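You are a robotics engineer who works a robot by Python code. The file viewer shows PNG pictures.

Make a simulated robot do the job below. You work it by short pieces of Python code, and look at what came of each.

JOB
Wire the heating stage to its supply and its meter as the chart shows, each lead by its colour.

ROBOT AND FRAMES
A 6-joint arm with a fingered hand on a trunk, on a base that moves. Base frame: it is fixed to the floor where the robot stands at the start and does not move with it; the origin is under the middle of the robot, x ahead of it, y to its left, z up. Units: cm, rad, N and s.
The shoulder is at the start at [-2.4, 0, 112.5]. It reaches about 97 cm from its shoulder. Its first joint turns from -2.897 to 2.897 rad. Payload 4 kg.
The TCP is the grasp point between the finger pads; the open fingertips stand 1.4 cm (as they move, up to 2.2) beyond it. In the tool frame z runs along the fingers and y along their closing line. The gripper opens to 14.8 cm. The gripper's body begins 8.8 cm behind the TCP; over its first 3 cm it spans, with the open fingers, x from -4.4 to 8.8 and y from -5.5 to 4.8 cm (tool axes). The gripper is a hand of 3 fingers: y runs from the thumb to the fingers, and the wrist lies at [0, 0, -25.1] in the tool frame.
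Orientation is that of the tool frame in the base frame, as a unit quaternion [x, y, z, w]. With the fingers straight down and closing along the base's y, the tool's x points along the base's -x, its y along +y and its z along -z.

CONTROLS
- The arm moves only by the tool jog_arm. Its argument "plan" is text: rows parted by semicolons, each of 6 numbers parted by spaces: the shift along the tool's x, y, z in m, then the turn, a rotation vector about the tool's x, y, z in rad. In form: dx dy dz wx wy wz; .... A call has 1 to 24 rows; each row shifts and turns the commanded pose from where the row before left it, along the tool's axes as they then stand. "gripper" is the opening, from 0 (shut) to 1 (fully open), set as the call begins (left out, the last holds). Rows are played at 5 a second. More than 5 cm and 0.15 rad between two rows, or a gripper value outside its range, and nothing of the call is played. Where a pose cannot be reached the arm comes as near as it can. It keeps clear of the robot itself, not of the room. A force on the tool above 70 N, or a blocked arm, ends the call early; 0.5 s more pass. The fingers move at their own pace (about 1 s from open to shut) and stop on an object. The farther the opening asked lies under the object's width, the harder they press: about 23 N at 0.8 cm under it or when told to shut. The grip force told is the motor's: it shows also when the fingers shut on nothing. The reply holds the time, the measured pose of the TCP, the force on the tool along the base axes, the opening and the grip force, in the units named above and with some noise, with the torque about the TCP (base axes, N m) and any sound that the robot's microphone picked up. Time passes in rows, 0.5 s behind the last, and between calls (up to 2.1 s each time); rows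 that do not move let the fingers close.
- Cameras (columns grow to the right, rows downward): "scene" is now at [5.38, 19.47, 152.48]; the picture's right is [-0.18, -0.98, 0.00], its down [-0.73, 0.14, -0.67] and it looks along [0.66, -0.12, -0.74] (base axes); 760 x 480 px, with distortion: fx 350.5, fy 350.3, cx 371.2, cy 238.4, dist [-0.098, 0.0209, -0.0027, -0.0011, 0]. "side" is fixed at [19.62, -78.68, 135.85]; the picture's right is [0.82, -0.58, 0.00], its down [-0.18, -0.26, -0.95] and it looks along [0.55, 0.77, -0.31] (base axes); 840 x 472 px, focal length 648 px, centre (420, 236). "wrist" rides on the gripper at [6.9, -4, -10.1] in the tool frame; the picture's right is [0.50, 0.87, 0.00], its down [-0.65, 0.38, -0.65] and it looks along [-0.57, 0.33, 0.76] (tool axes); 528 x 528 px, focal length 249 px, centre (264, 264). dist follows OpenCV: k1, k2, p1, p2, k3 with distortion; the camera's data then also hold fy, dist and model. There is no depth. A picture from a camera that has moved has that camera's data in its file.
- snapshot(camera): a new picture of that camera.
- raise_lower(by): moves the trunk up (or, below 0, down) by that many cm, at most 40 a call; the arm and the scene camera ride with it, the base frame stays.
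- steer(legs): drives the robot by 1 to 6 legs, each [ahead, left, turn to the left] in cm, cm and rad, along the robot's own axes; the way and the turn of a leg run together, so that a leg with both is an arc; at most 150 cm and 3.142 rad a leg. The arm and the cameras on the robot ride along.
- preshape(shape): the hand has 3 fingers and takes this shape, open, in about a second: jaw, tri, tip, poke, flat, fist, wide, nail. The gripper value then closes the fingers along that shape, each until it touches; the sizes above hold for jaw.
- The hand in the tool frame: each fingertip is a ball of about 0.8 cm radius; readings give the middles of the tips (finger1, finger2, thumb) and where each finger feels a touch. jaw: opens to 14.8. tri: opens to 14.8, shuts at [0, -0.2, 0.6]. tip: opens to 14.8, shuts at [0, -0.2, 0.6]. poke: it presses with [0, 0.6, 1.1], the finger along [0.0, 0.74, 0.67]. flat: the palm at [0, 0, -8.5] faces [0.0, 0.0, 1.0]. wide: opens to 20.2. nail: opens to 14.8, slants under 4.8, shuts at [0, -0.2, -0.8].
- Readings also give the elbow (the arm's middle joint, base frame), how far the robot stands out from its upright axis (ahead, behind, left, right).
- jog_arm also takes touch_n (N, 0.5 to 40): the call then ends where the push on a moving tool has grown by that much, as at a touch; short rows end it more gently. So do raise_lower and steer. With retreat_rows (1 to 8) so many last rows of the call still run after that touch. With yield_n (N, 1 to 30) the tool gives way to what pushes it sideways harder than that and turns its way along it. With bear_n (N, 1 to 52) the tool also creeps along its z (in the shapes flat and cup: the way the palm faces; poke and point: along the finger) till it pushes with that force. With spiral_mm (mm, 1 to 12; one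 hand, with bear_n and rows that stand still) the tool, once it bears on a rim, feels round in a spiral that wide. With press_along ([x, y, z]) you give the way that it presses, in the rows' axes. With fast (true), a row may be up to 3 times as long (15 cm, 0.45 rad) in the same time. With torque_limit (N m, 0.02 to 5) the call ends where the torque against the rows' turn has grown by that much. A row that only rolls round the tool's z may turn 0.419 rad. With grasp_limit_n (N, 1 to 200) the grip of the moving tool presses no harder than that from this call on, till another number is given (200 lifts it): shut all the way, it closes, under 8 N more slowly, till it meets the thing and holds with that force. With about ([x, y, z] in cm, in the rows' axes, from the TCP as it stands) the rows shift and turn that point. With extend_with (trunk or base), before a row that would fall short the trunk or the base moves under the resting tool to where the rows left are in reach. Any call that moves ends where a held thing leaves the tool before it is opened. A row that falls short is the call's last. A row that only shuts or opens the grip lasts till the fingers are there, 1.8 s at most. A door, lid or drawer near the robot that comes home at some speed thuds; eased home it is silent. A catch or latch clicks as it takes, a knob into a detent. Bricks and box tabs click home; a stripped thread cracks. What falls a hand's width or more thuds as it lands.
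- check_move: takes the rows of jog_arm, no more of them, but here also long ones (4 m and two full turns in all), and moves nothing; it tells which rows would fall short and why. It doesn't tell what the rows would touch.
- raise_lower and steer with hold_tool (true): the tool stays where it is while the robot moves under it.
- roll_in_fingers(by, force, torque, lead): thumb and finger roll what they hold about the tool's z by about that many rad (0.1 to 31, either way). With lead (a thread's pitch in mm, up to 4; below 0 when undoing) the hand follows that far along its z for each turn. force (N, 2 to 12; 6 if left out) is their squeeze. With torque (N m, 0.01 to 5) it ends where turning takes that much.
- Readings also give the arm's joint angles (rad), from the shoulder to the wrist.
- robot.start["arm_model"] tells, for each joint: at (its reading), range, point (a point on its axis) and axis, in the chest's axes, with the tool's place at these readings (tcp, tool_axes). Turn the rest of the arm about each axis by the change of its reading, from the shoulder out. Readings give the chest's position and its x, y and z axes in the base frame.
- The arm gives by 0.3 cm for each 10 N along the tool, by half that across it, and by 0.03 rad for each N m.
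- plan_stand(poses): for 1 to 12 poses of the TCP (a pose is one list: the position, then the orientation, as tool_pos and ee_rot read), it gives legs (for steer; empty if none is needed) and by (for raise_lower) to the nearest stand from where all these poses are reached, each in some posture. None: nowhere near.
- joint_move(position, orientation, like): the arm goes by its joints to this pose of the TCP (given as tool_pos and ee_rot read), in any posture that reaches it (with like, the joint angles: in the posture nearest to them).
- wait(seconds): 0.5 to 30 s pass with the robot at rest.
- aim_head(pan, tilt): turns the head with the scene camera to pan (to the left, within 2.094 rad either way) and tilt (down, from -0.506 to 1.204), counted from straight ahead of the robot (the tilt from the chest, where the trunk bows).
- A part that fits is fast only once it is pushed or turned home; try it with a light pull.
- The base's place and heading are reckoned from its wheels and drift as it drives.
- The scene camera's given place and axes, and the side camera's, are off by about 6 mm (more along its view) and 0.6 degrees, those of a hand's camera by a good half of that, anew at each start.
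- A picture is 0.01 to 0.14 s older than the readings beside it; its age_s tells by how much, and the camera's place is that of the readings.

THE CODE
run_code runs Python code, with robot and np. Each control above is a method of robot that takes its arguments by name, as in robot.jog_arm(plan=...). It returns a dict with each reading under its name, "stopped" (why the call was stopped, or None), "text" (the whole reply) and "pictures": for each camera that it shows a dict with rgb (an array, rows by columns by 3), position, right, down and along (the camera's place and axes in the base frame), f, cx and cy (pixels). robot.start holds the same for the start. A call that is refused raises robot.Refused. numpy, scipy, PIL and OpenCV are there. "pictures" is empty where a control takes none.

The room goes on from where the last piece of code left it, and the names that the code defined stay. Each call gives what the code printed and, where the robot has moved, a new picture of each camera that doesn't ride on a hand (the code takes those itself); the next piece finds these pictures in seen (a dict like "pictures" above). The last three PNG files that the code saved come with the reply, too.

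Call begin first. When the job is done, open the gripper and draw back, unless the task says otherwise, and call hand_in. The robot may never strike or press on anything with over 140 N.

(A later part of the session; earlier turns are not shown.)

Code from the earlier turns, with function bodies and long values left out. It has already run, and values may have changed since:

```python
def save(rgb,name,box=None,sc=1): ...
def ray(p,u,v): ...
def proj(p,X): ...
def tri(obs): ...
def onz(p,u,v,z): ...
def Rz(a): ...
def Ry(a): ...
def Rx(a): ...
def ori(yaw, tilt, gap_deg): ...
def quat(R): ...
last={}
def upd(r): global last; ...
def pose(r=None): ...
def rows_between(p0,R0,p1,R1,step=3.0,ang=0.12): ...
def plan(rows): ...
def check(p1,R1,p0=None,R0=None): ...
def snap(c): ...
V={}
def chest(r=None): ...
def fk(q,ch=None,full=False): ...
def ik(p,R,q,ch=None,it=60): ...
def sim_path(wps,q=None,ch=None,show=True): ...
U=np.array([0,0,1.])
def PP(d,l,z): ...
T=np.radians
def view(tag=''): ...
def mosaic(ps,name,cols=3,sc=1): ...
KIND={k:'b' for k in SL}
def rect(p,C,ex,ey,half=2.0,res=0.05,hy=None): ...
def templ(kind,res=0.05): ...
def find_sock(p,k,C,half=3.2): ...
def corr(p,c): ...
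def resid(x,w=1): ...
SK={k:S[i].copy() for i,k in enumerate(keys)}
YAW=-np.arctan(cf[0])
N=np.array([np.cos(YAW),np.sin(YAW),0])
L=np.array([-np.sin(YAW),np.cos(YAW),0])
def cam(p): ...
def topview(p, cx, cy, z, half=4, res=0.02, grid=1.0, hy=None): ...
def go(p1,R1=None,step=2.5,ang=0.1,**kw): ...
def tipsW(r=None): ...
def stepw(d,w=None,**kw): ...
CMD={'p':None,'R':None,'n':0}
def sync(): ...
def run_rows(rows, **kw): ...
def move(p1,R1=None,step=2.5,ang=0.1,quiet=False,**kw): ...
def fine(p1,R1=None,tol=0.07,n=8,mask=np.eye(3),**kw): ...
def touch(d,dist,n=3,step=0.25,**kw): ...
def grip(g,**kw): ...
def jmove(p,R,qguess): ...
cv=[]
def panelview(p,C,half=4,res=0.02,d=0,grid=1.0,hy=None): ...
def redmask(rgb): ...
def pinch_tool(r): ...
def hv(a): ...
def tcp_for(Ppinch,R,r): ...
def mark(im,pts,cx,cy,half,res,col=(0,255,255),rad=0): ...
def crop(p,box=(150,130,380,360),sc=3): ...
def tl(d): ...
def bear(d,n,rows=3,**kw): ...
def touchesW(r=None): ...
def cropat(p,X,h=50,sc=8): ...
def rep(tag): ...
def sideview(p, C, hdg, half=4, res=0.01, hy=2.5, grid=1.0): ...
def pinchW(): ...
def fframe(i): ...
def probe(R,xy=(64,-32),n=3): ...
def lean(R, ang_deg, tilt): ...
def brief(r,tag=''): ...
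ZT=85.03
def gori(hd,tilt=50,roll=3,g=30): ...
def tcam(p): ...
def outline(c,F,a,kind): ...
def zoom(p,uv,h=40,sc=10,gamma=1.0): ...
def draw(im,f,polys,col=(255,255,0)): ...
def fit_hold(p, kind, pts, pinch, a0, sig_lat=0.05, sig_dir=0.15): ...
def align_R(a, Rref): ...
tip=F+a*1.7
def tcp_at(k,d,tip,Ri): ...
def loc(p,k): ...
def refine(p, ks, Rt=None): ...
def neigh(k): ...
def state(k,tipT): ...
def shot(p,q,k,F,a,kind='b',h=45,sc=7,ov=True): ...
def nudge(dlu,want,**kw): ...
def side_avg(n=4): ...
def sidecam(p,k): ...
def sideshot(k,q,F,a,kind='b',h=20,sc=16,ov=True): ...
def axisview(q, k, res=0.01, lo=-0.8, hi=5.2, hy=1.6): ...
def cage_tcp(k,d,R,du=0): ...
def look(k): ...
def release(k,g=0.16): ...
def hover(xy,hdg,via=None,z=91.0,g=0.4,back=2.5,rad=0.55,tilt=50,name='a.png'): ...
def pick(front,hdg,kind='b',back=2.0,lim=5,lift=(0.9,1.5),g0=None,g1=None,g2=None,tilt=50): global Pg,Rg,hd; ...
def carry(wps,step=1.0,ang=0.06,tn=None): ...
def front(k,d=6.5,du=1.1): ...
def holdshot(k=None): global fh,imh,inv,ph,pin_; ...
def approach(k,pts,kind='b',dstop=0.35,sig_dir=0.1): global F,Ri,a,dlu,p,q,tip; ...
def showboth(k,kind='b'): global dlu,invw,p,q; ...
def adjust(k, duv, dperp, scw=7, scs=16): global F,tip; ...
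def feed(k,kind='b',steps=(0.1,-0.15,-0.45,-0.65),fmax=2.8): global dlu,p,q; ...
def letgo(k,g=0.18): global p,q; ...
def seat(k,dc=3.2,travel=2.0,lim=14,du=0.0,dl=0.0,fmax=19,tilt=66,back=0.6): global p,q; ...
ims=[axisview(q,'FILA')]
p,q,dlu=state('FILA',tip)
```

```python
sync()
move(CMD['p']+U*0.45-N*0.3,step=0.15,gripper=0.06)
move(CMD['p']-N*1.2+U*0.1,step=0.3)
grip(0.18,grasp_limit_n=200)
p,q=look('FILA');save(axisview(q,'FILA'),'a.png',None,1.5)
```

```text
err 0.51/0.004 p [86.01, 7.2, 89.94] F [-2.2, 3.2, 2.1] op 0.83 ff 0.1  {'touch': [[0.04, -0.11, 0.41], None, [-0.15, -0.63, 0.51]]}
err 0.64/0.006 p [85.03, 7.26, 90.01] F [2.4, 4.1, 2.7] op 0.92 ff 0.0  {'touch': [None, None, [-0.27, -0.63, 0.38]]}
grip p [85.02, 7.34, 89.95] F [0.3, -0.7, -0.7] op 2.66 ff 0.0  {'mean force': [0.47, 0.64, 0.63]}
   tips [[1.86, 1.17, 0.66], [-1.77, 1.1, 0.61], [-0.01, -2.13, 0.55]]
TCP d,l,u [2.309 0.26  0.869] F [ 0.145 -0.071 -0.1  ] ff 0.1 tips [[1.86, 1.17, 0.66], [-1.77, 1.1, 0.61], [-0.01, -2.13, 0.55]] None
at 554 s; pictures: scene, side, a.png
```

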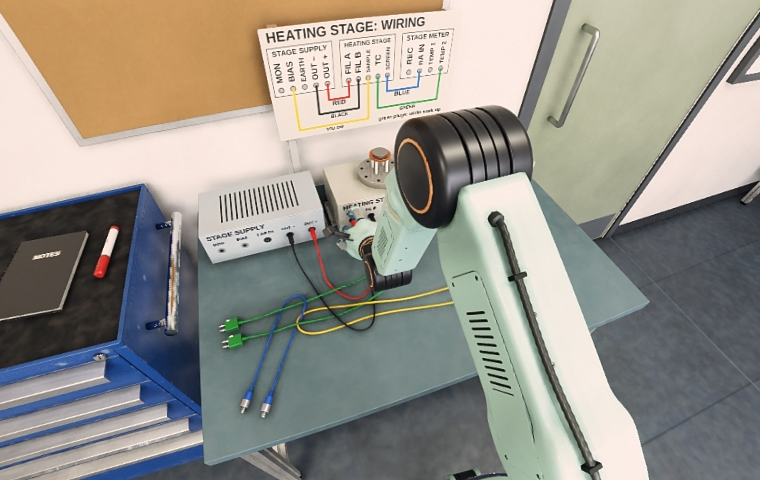

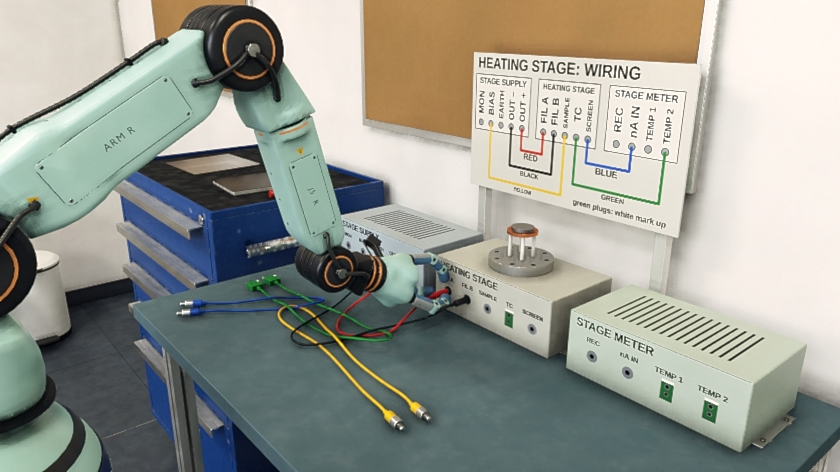

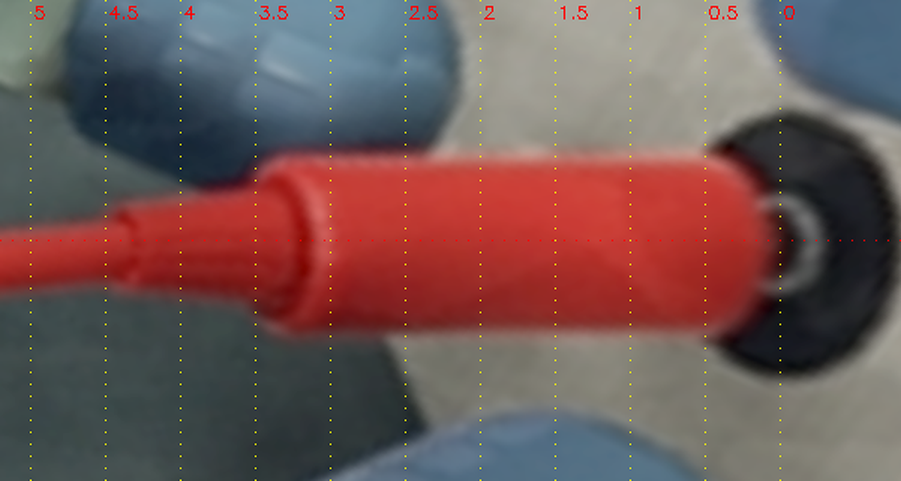

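```python
def seat(k,dc=3.2,travel=2.2,lim=15,du=-0.1,dl=0.0,fmax=22,tilt=68,back=0.6,dmin=1.9):
    global p,q
    Rc=ori(YAW,T(tilt),30);Pc=cage_tcp(k,dc,Rc,du)+L*dl
    ok,_=sim_path([(Pc,Rc)])
    if not ok: print('NOT OK');return
    if back: move(CMD['p']-N*back,step=0.3,quiet=True)
    move(Pc,Rc,step=0.3,ang=0.05,quiet=True)
    p=view();q,tp,Rt,used=refine(p,neigh(k));print(used,tp-Pc,last['mean force'])
    ims=[axisview(q,k)]
    if np.linalg.norm(tp-Pc)>0.08: move(CMD['p']+(Pc-tp)*0.7,quiet=True)
    grip(0.0,grasp_limit_n=lim)
    p,q=look(k);ims.append(axisview(q,k))
    done=0;snapd=False
    while done<travel:
        r=run_rows(rows_between(CMD['p'],CMD['R'],CMD['p']+N*0.3-U*0.025,CMD['R'],0.16));done+=0.3
        fN=np.array(r['force'])@N;dd=(SK[k]-pose()[0])@N
        print('  push %.1f'%done,'F',r['force'],'d %.2f'%dd,r.get('heard'),r['stopped'])
        if r.get('heard'): snapd=True;break
        if r['stopped'] or fN<-fmax or r['force'][2]>10 or dd<dmin:break
    p,q=look(k);ims.append(axisview(q,k))
    if snapd:
        p,q=release(k,{'b':0.16,'c':0.19,'t':0.19}[KIND[k]]);ims.append(axisview(q,k))
    mosaic(ims,'a.png',2)
    return snapd
seat('FILA',dc=2.45,travel=1.5)
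```

```text
-> [84.372  7.017 89.19 ] q [-0.117  0.81   1.978  0.054 -0.966  1.018] min|j6| 0.92 margin 0.59 jump 0.05 e 0.0000
['SAMPLE'] [ 0.027 -0.12  -0.21 ] [0.12, 0.52, 0.27]
grip p [84.39, 6.94, 89.12] F [1.0, 0.0, 2.1] op 0.8 ff 10.0  {'mean force': [-0.24, 0.03, 0.68], 'touch': [[0.64, 0.39, 0.76], [-0.64, 0.3, 0.41], [0.05, -0.57, 0.44]]}
   tips [[1.17, 0.5, 0.59], [-1.02, 0.53, 0.48], [-0.06, -1.08, 0.68]]
TCP d,l,u [ 2.969 -0.038  0.03 ] F [1.47  1.013 2.02 ] ff 15.4 tips [[1.06, 0.64, 0.65], [-1.02, 0.53, 0.48], [-0.06, -1.08, 0.68]] [[0.56, 0.44, 0.84], [-0.58, 0.32, 0.33], [0.07, -0.57, 0.49]]
  push 0.3 F [-4.4, 0.2, 4.7] d 2.84 None None
  push 0.6 F [-9.1, 0.1, 5.1] d 2.77 None None
  push 0.9 F [-11.8, 0.1, 5.7] d 2.76 None None
  push 1.2 F [-9.7, 1.0, 5.6] d 2.32 snap None
TCP d,l,u [ 2.294 -0.06   0.031] F [-10.029   1.733   5.97 ] ff 14.8 tips [[0.99, 0.62, 0.57], [-1.14, 0.54, 0.5], [-0.06, -1.08, 0.68]] [[0.77, 0.45, 0.87], [-0.59, 0.39, 0.4], [0.03, -0.59, 0.48]]
grip p [85.0, 6.99, 89.14] F [0.9, 0.2, 1.0] op 2.46 ff 0.1  {'mean force': [0.29, 0.2, 0.8]}
   tips [[1.76, 0.94, 0.65], [-1.91, 1.13, 0.6], [0.01, -2.04, 0.62]]
err 0.14/0.005 p [82.28, 6.72, 92.65] F [-0.2, -0.8, 0.3] op 5.19 ff 0.1  
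TCP d,l,u [ 5.003 -0.091  3.585] F [0.067 0.095 0.03 ] ff 0.0 tips [[3.0, 1.7, 0.56], [-3.02, 1.72, 0.61], [0.01, -3.37, 0.62]] None
at 569 s; pictures: scene, side, a.png
```

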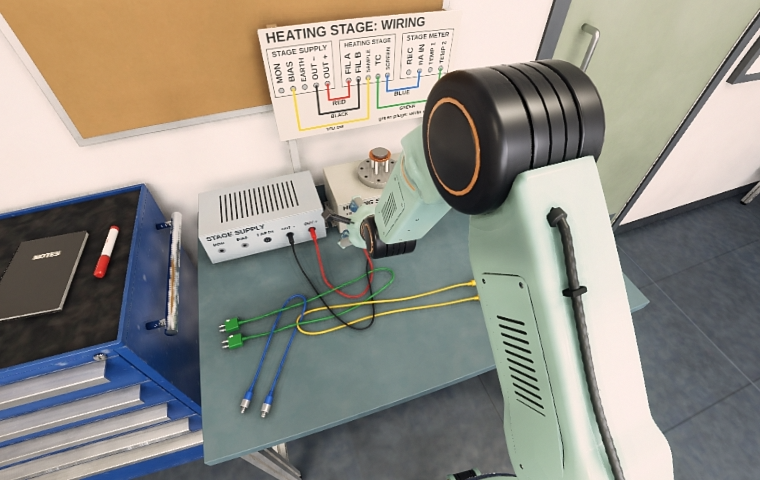

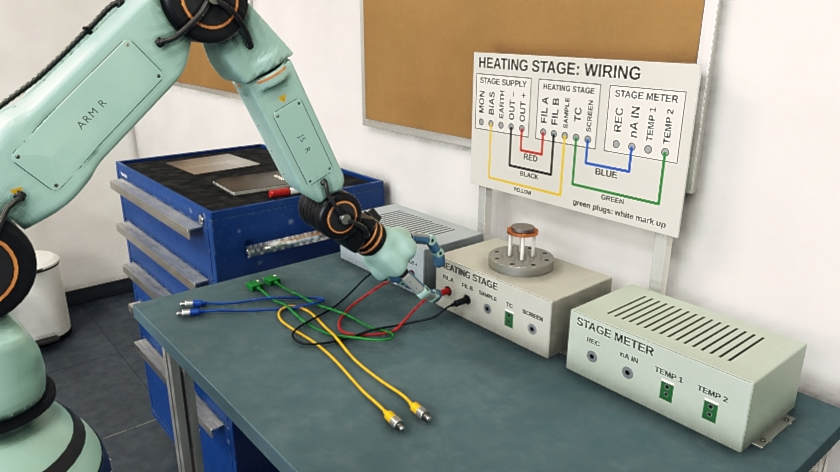

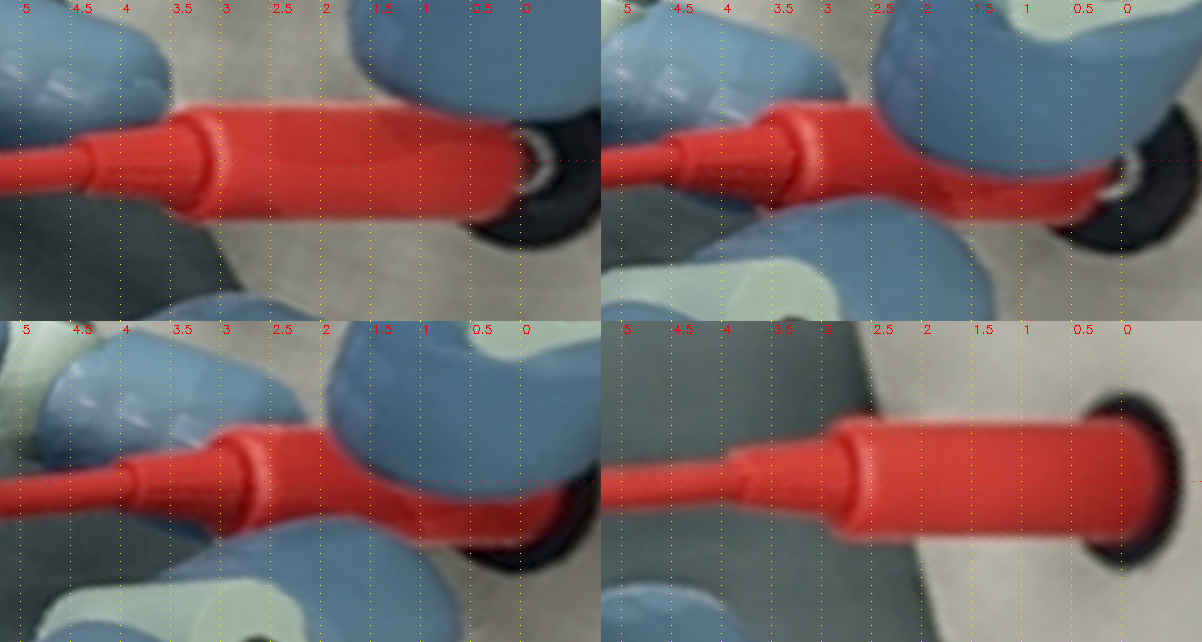

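```python
Rv=ori(YAW,T(52),-20)
def overview(name='a.png',ys=(24,0),z=104,x=68):
    ims=[]
    for y in ys:
        wp=[([x,y,z],Rv)]
        ok,_=sim_path(wp)
        if not ok: print('skip');continue
        move([x,y,z],Rv,gripper=1,quiet=True);p=view('ov');ims.append(p)
    return ims
move([79,6,100],ori(YAW,T(52),30),gripper=0.4)
ov=overview(ys=(4,26),x=71,z=101)
mosaic(ov,'a.png',2,1.6)
```

```text
err 0.22/0.004 p [79.17, 6.13, 99.96] F [0.1, 0.8, 0.0] op 5.92 ff 0.0  
  -> [ 71.   4. 101.] q [-0.077  0.212  2.38   0.016 -0.49   1.899] min|j6| 0.39 margin 0.19 jump 0.06 e 0.0000
  -> [ 71.  26. 101.] q [-0.642  0.368  2.124  1.046 -0.572  1.257] min|j6| 0.49 margin 0.20 jump 0.08 e 0.0000
at 575 s; pictures: scene, side, a.png
```

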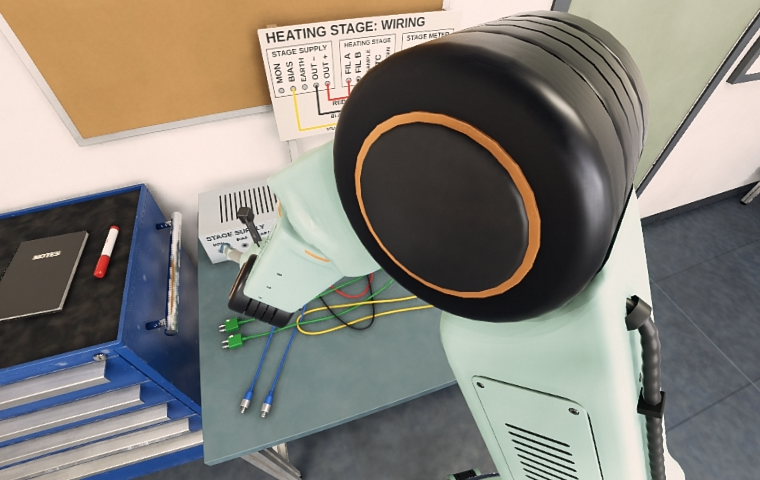

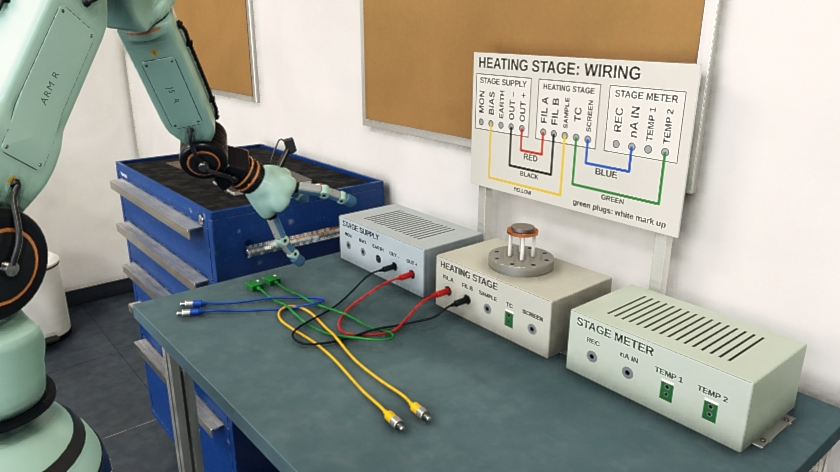

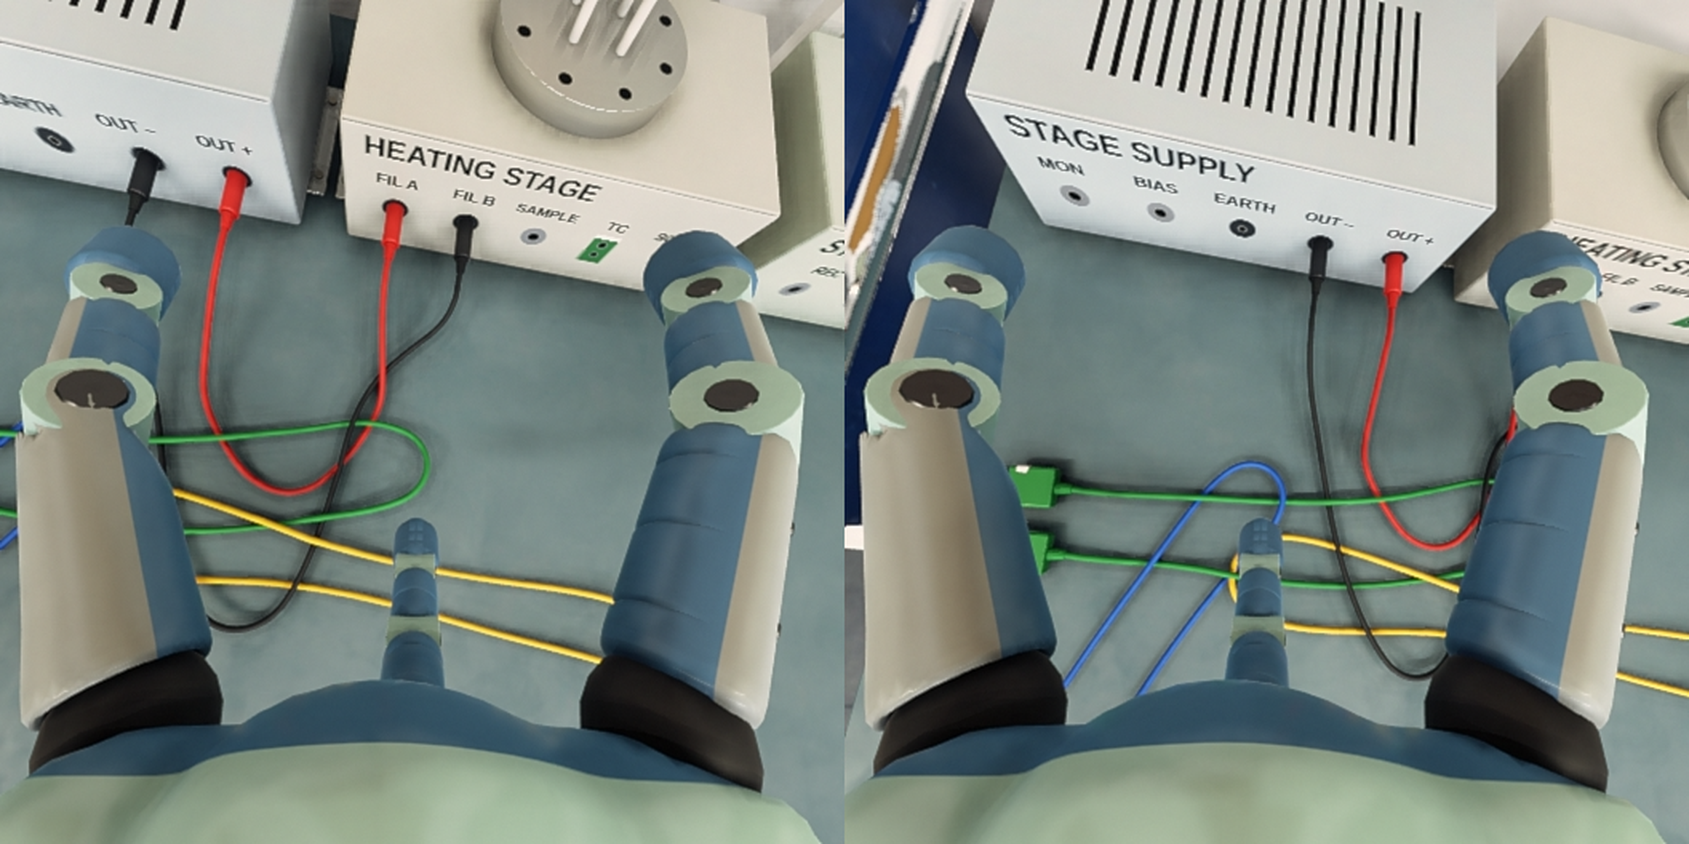

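```python
mosaic([topview(cam(ov[0]),70,8,ZT+.6,12,0.03,2),topview(cam(ov[1]),66,22,ZT+.6,12,0.03,2)],'a.png',2)
save(side_avg(4)['rgb'],'b.png',(165,255,495,435),5)
```

```text
at 575 s; pictures: a.png, b.png
```

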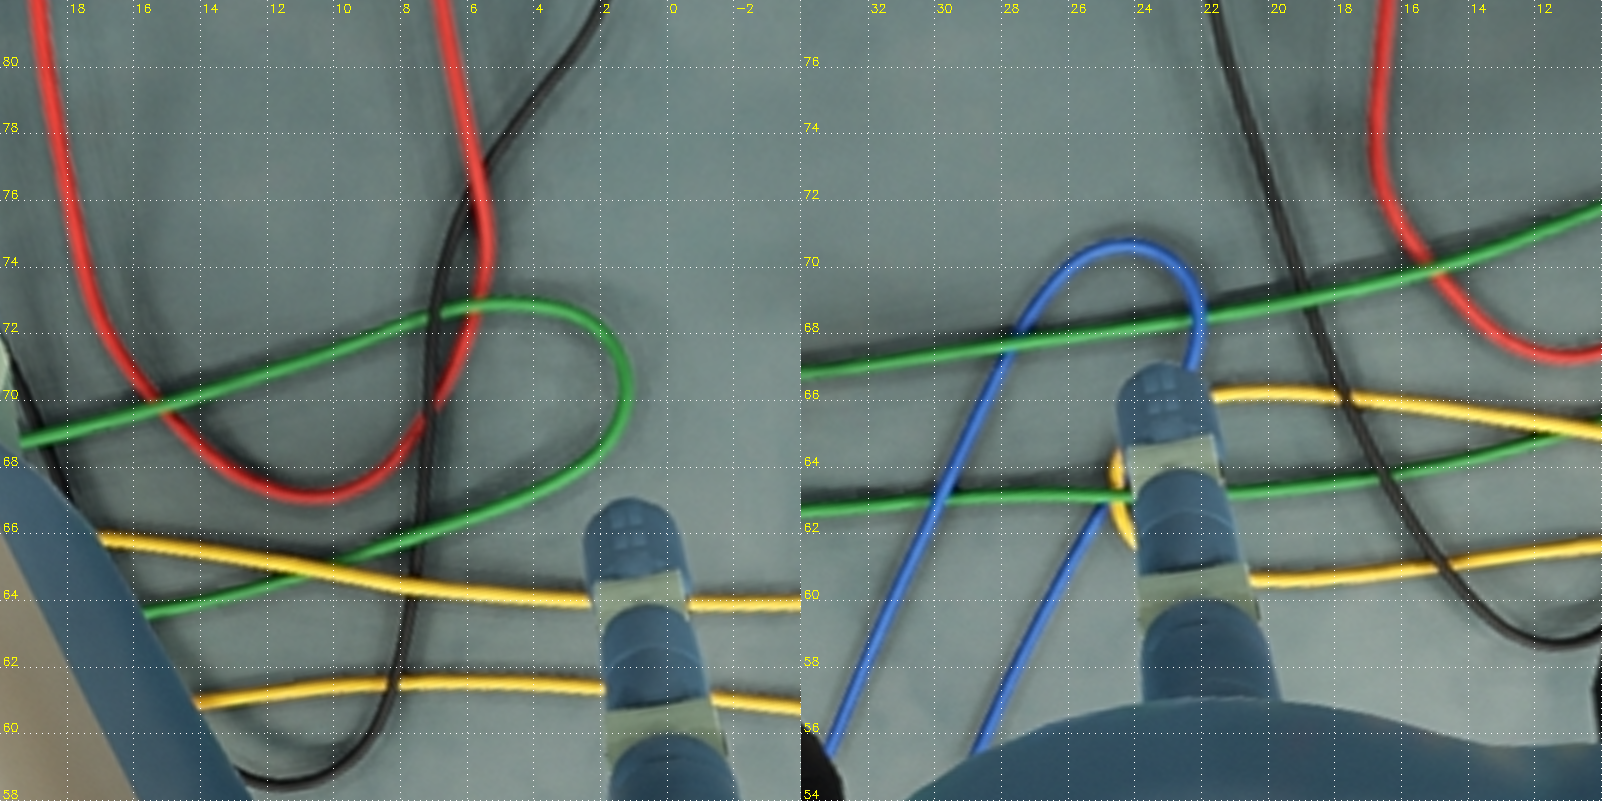

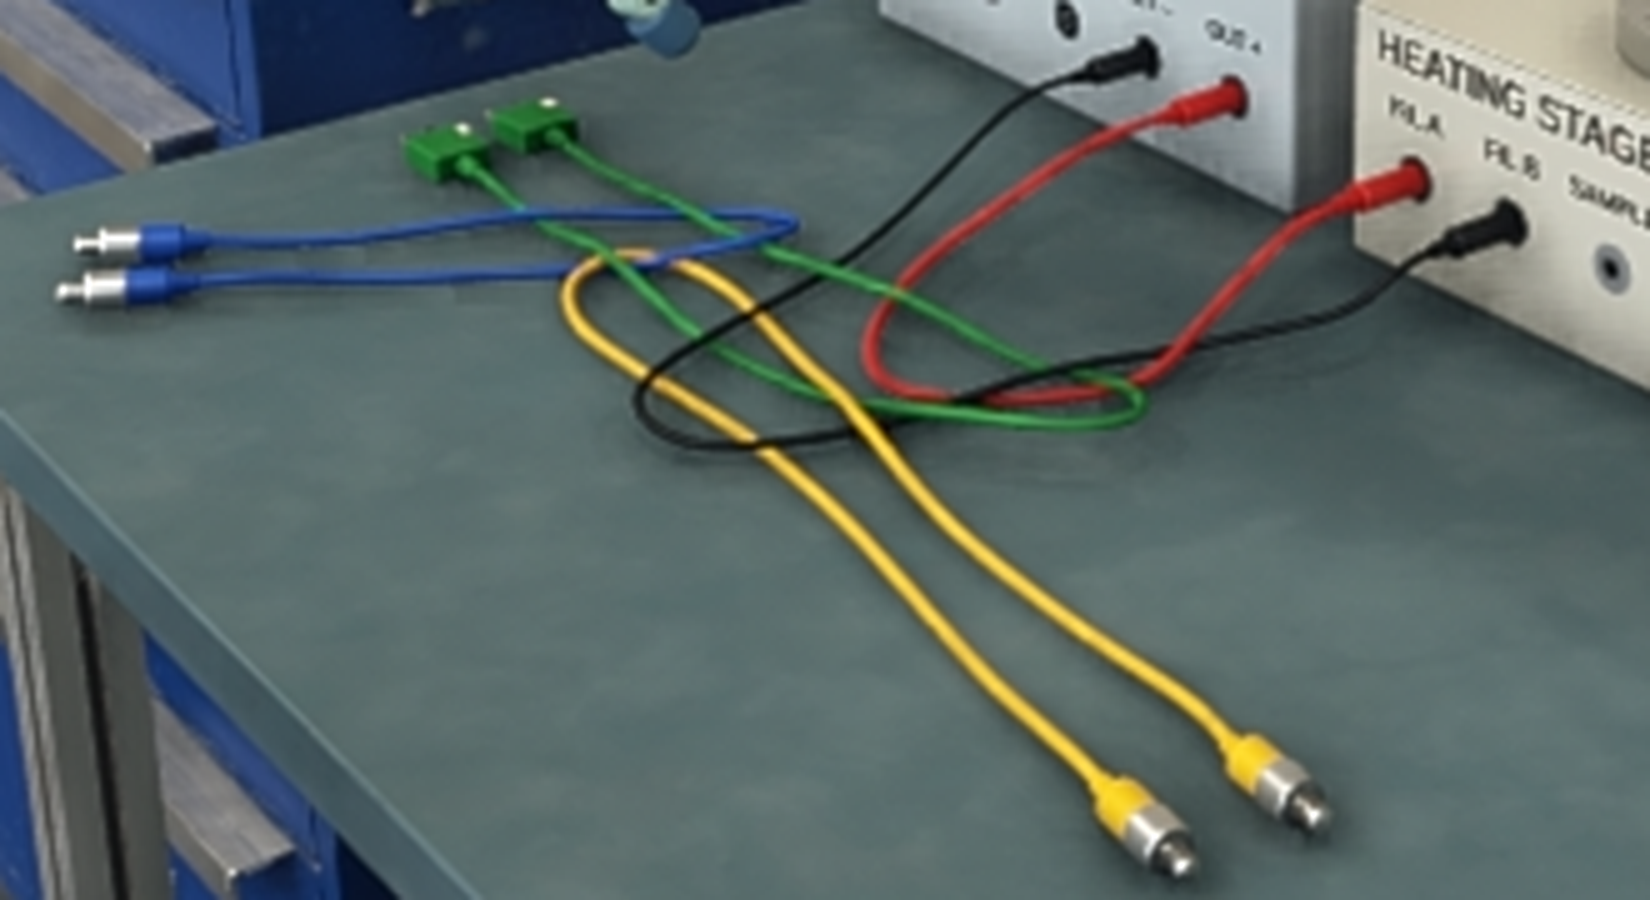

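```python
Rl=ori(YAW,T(45),20)
wps=[([68,22,97],Rl),([66,21,92],Rl)]
ok,_=sim_path(wps)
if ok:
    for P,Rr in wps: move(P,Rr,gripper=0.7)
    p=view('x');save(p['rgb'],'a.png',None,2.5)
    save(topview(cam(p),66,22,ZT+.5,8,0.016,2),'b.png')
```

```text
-> [68. 22. 97.] q [-0.573  0.355  2.227  0.966 -0.488  0.628] min|j6| 0.49 margin 0.34 jump 0.06 e 0.0000
  -> [66. 21. 92.] q [-0.569  0.459  2.298  0.743 -0.602  0.884] min|j6| 0.51 margin 0.27 jump 0.07 e 0.0000
err 0.20/0.009 p [68.0, 22.07, 96.81] F [-0.1, 0.3, -0.2] op 10.35 ff 0.1  
err 0.14/0.002 p [66.11, 21.08, 92.01] F [-0.8, 0.1, 0.8] op 10.35 ff 0.0
at 579 s; pictures: scene, side, a.png, b.png
```

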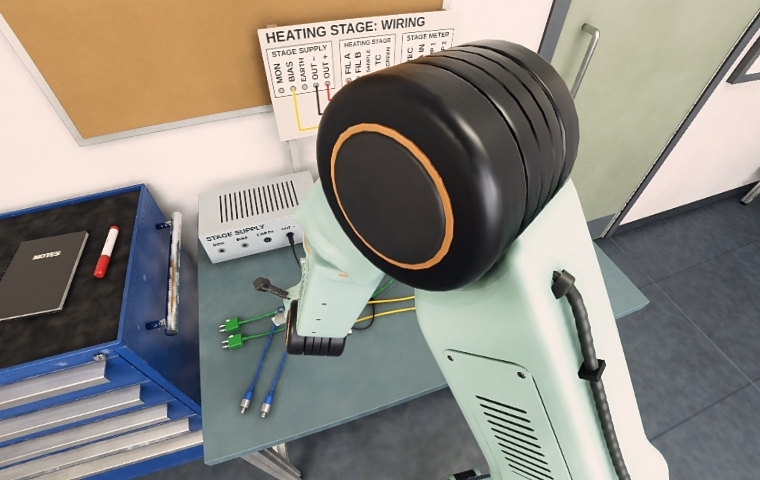

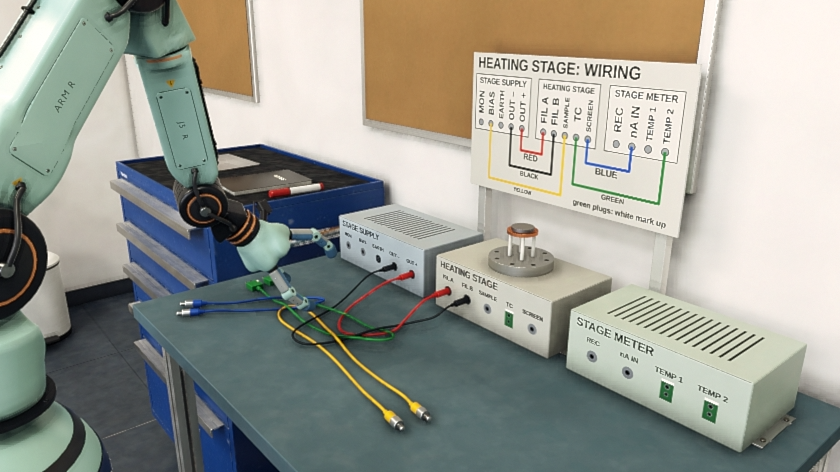

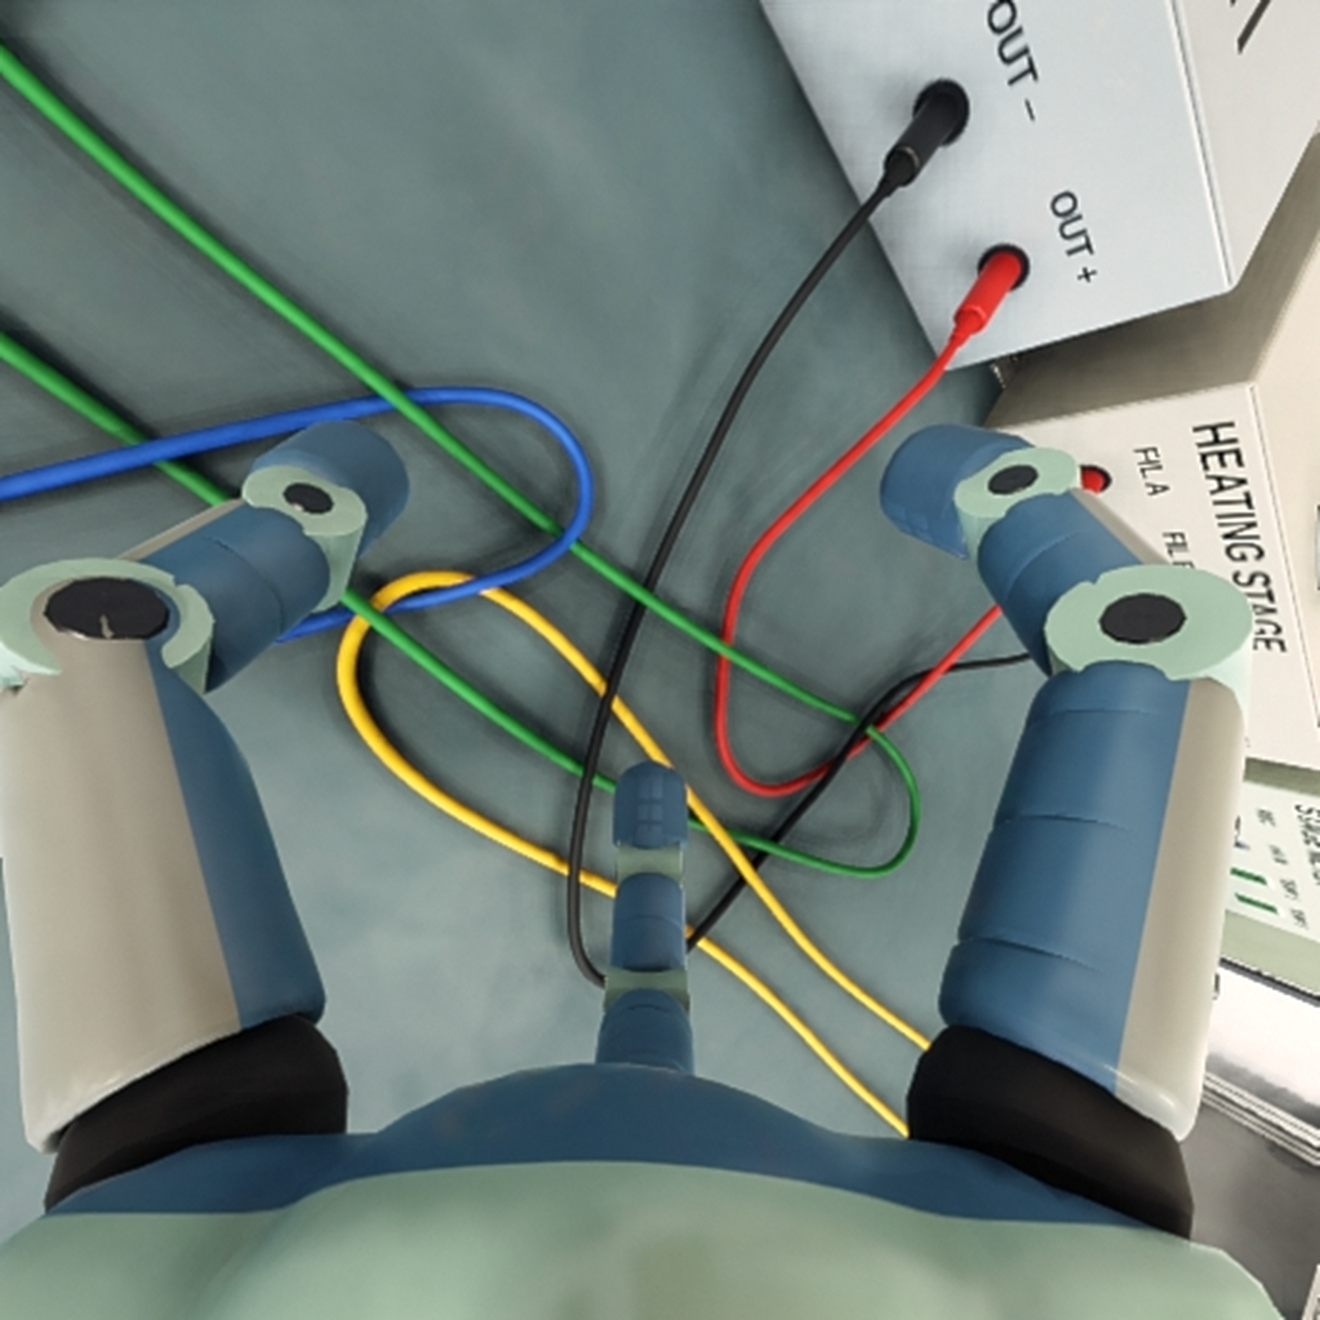

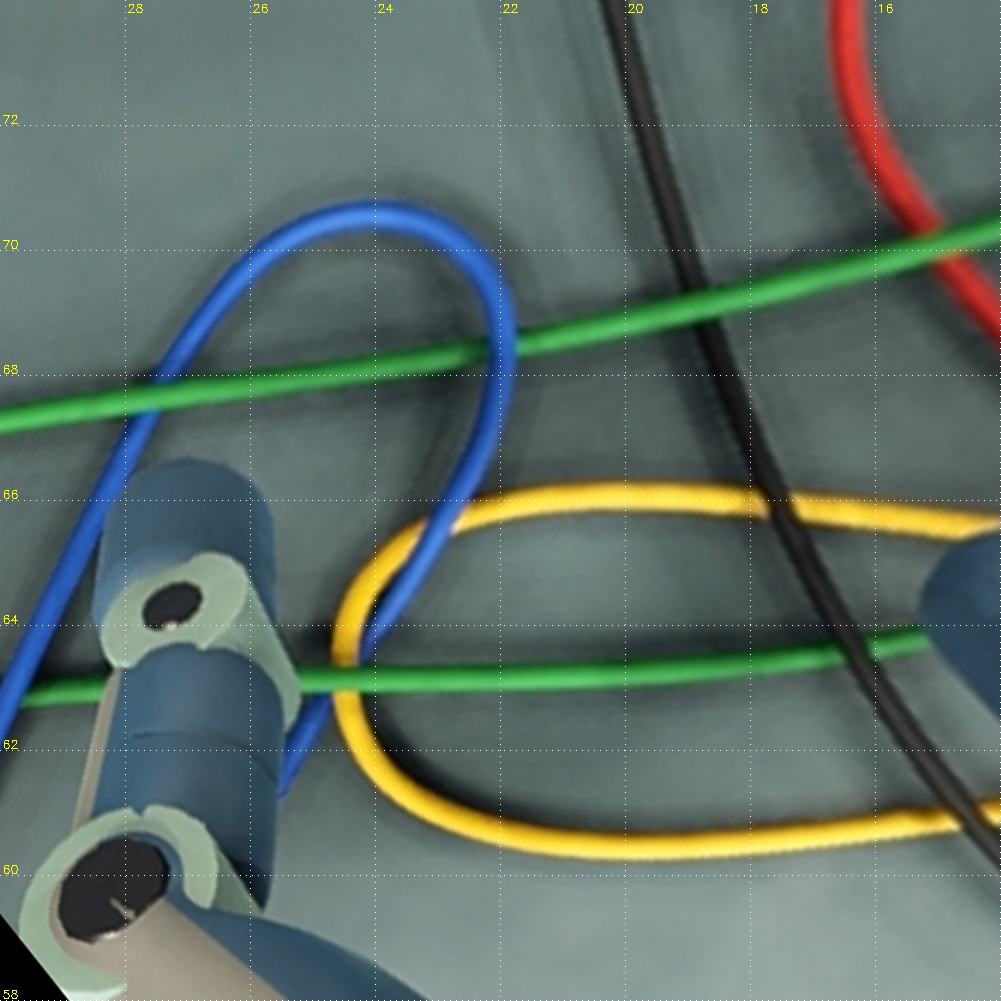

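```python
def bluemask(rgb):
    f=rgb.astype(float);return np.clip((f[...,2]-f[...,0]-50)/60,0,1)
pX=p
def extent(pv,z,C,ex,ey,mask):
    m=mask(rect(cam(pv),np.array([C[0],C[1],z]),ex,ey,0.5,0.02,1.3));w=m.sum(1)
    return (w@np.arange(len(w)))/max(w.sum(),1e-6)*0.02-1.3
vs=[pX,ov[1],V['g0'],V['b0'],cv[3],V['k0']]
print([cam(v)['position'].round(0) for v in vs])
for z in (85.25,85.6,85.95,86.3):
    print(z,np.array([extent(v,z,(70.5,24.2),np.array([0,1.,0]),np.array([1.,0,0]),bluemask) for v in vs]))
```

```text
[array([ 62.,  27., 103.]), array([ 68.,  27., 113.]), array([ 56.,  33., 102.]), array([ 42.,  31., 102.]), array([ 70.,  25., 108.]), array([ 65.,  16., 102.])]
85.25 [ 0.16   0.147  0.208  0.187 -0.02   0.114]
85.6 [-0.003  0.11  -0.074 -0.379 -0.023  0.009]
85.95 [-0.166  0.073 -0.365 -0.937 -0.026 -0.114]
86.3 [-0.331  0.036 -0.668 -1.225 -0.029 -0.256]
at 579 s; pictures: none, as the robot has not moved
```

```python
def greenmask(rgb):
    f=rgb.astype(float);return np.clip((f[...,1]-np.maximum(f[...,0],f[...,2])-20)/40,0,1)
Rr_=ori(T(-60),T(45),30)
wps=[([68,18,97],Rl),([70,6,97],ori(T(-30),T(48),30)),([69,2,93],Rr_)]
ok,_=sim_path(wps)
if ok:
    for P,Rr in wps: move(P,Rr,gripper=0.7)
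    pG=view('x');save(pG['rgb'],'a.png',None,2)
    save(topview(cam(pG),69,2,ZT+1,8,0.02,2),'b.png')
    vs=[pG,pX,ov[0]]
    print([cam(v)['position'].round(0) for v in vs])
    for z in (85.25,85.6,85.95,86.3,86.65):
        print(z,np.array([extent(v,z,(70.2,1.3),np.array([1.,0,0]),np.array([0,1.,0]),greenmask) for v in vs]))
```

```text
-> [68. 18. 97.] q [-0.479  0.319  2.291  0.785 -0.468  0.742] min|j6| 0.47 margin 0.27 jump 0.03 e 0.0000
  -> [70.  6. 97.] q [-0.405  0.379  2.207  1.355 -0.698  0.445] min|j6| 0.49 margin 0.28 jump 0.08 e 0.0000
  -> [69.  2. 93.] q [-0.389  0.549  1.981  1.873 -0.879  0.389] min|j6| 0.72 margin 0.38 jump 0.06 e 0.0000
err 0.31/0.003 p [68.11, 18.28, 96.91] F [-0.3, -0.2, 0.8] op 10.36 ff 0.1  
err 0.34/0.003 p [69.82, 6.26, 96.88] F [-0.9, -0.2, 0.3] op 10.36 ff 0.1  
err 0.14/0.004 p [69.14, 2.01, 92.98] F [0.7, 0.2, 0.7] op 10.36 ff 0.1  
[array([ 73.,   9., 103.]), array([ 62.,  27., 103.]), array([ 68.,   5., 113.])]
85.25 [-0.372 -1.3   -0.104]
85.6 [-0.216 -1.259 -0.057]
85.95 [-0.059 -1.05  -0.01 ]
86.3 [ 0.1   -0.546  0.037]
86.65 [0.259 0.013 0.085]
at 584 s; pictures: scene, side, a.png, b.png
```

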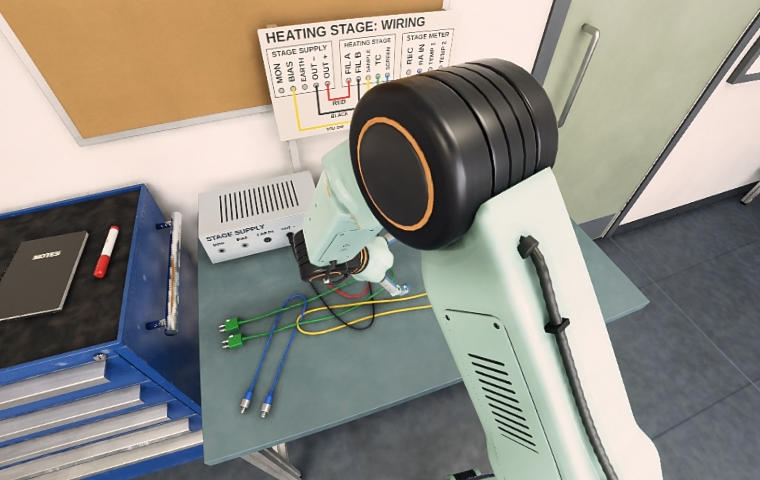

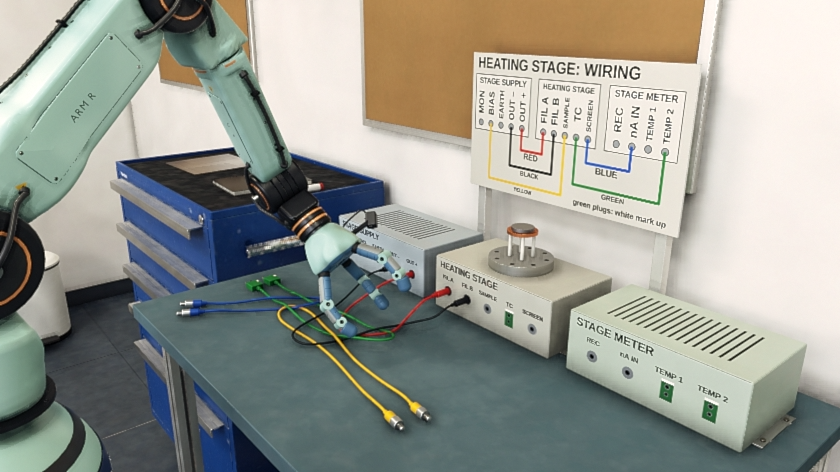

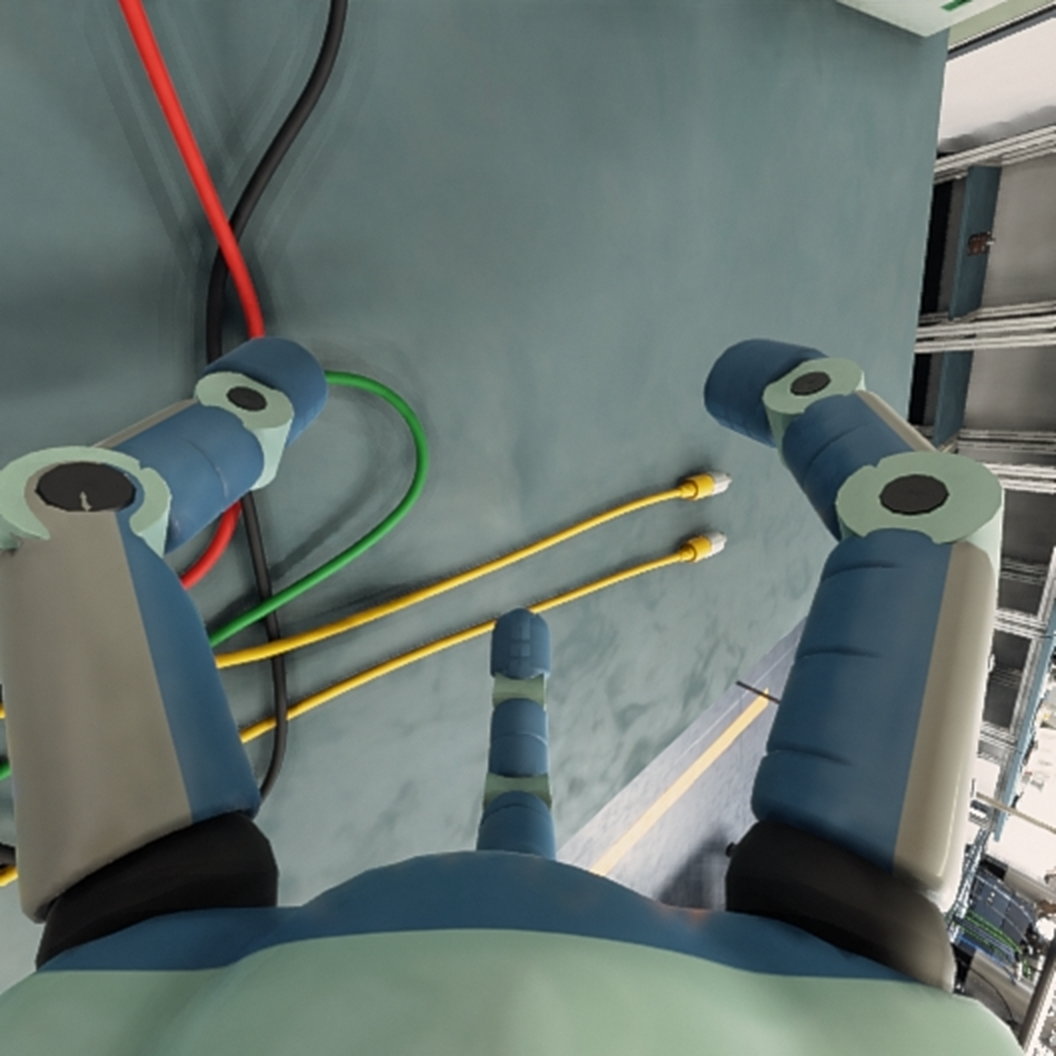

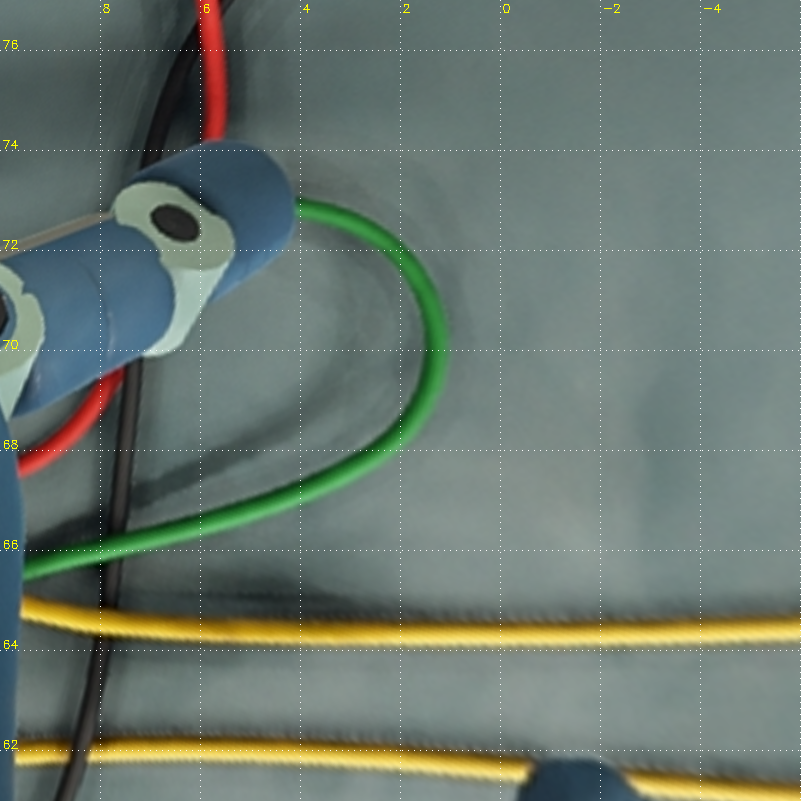

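```python
import inspect
sc=snap('scene');sd=snap('side');w=view()
save(sc['rgb'],'a.png',None,2);save(sd['rgb'],'b.png',None,2);save(w['rgb'],'c.png',None,2)
```

```text
at 585 s; pictures: scene, side, a.png, b.png, c.png
```

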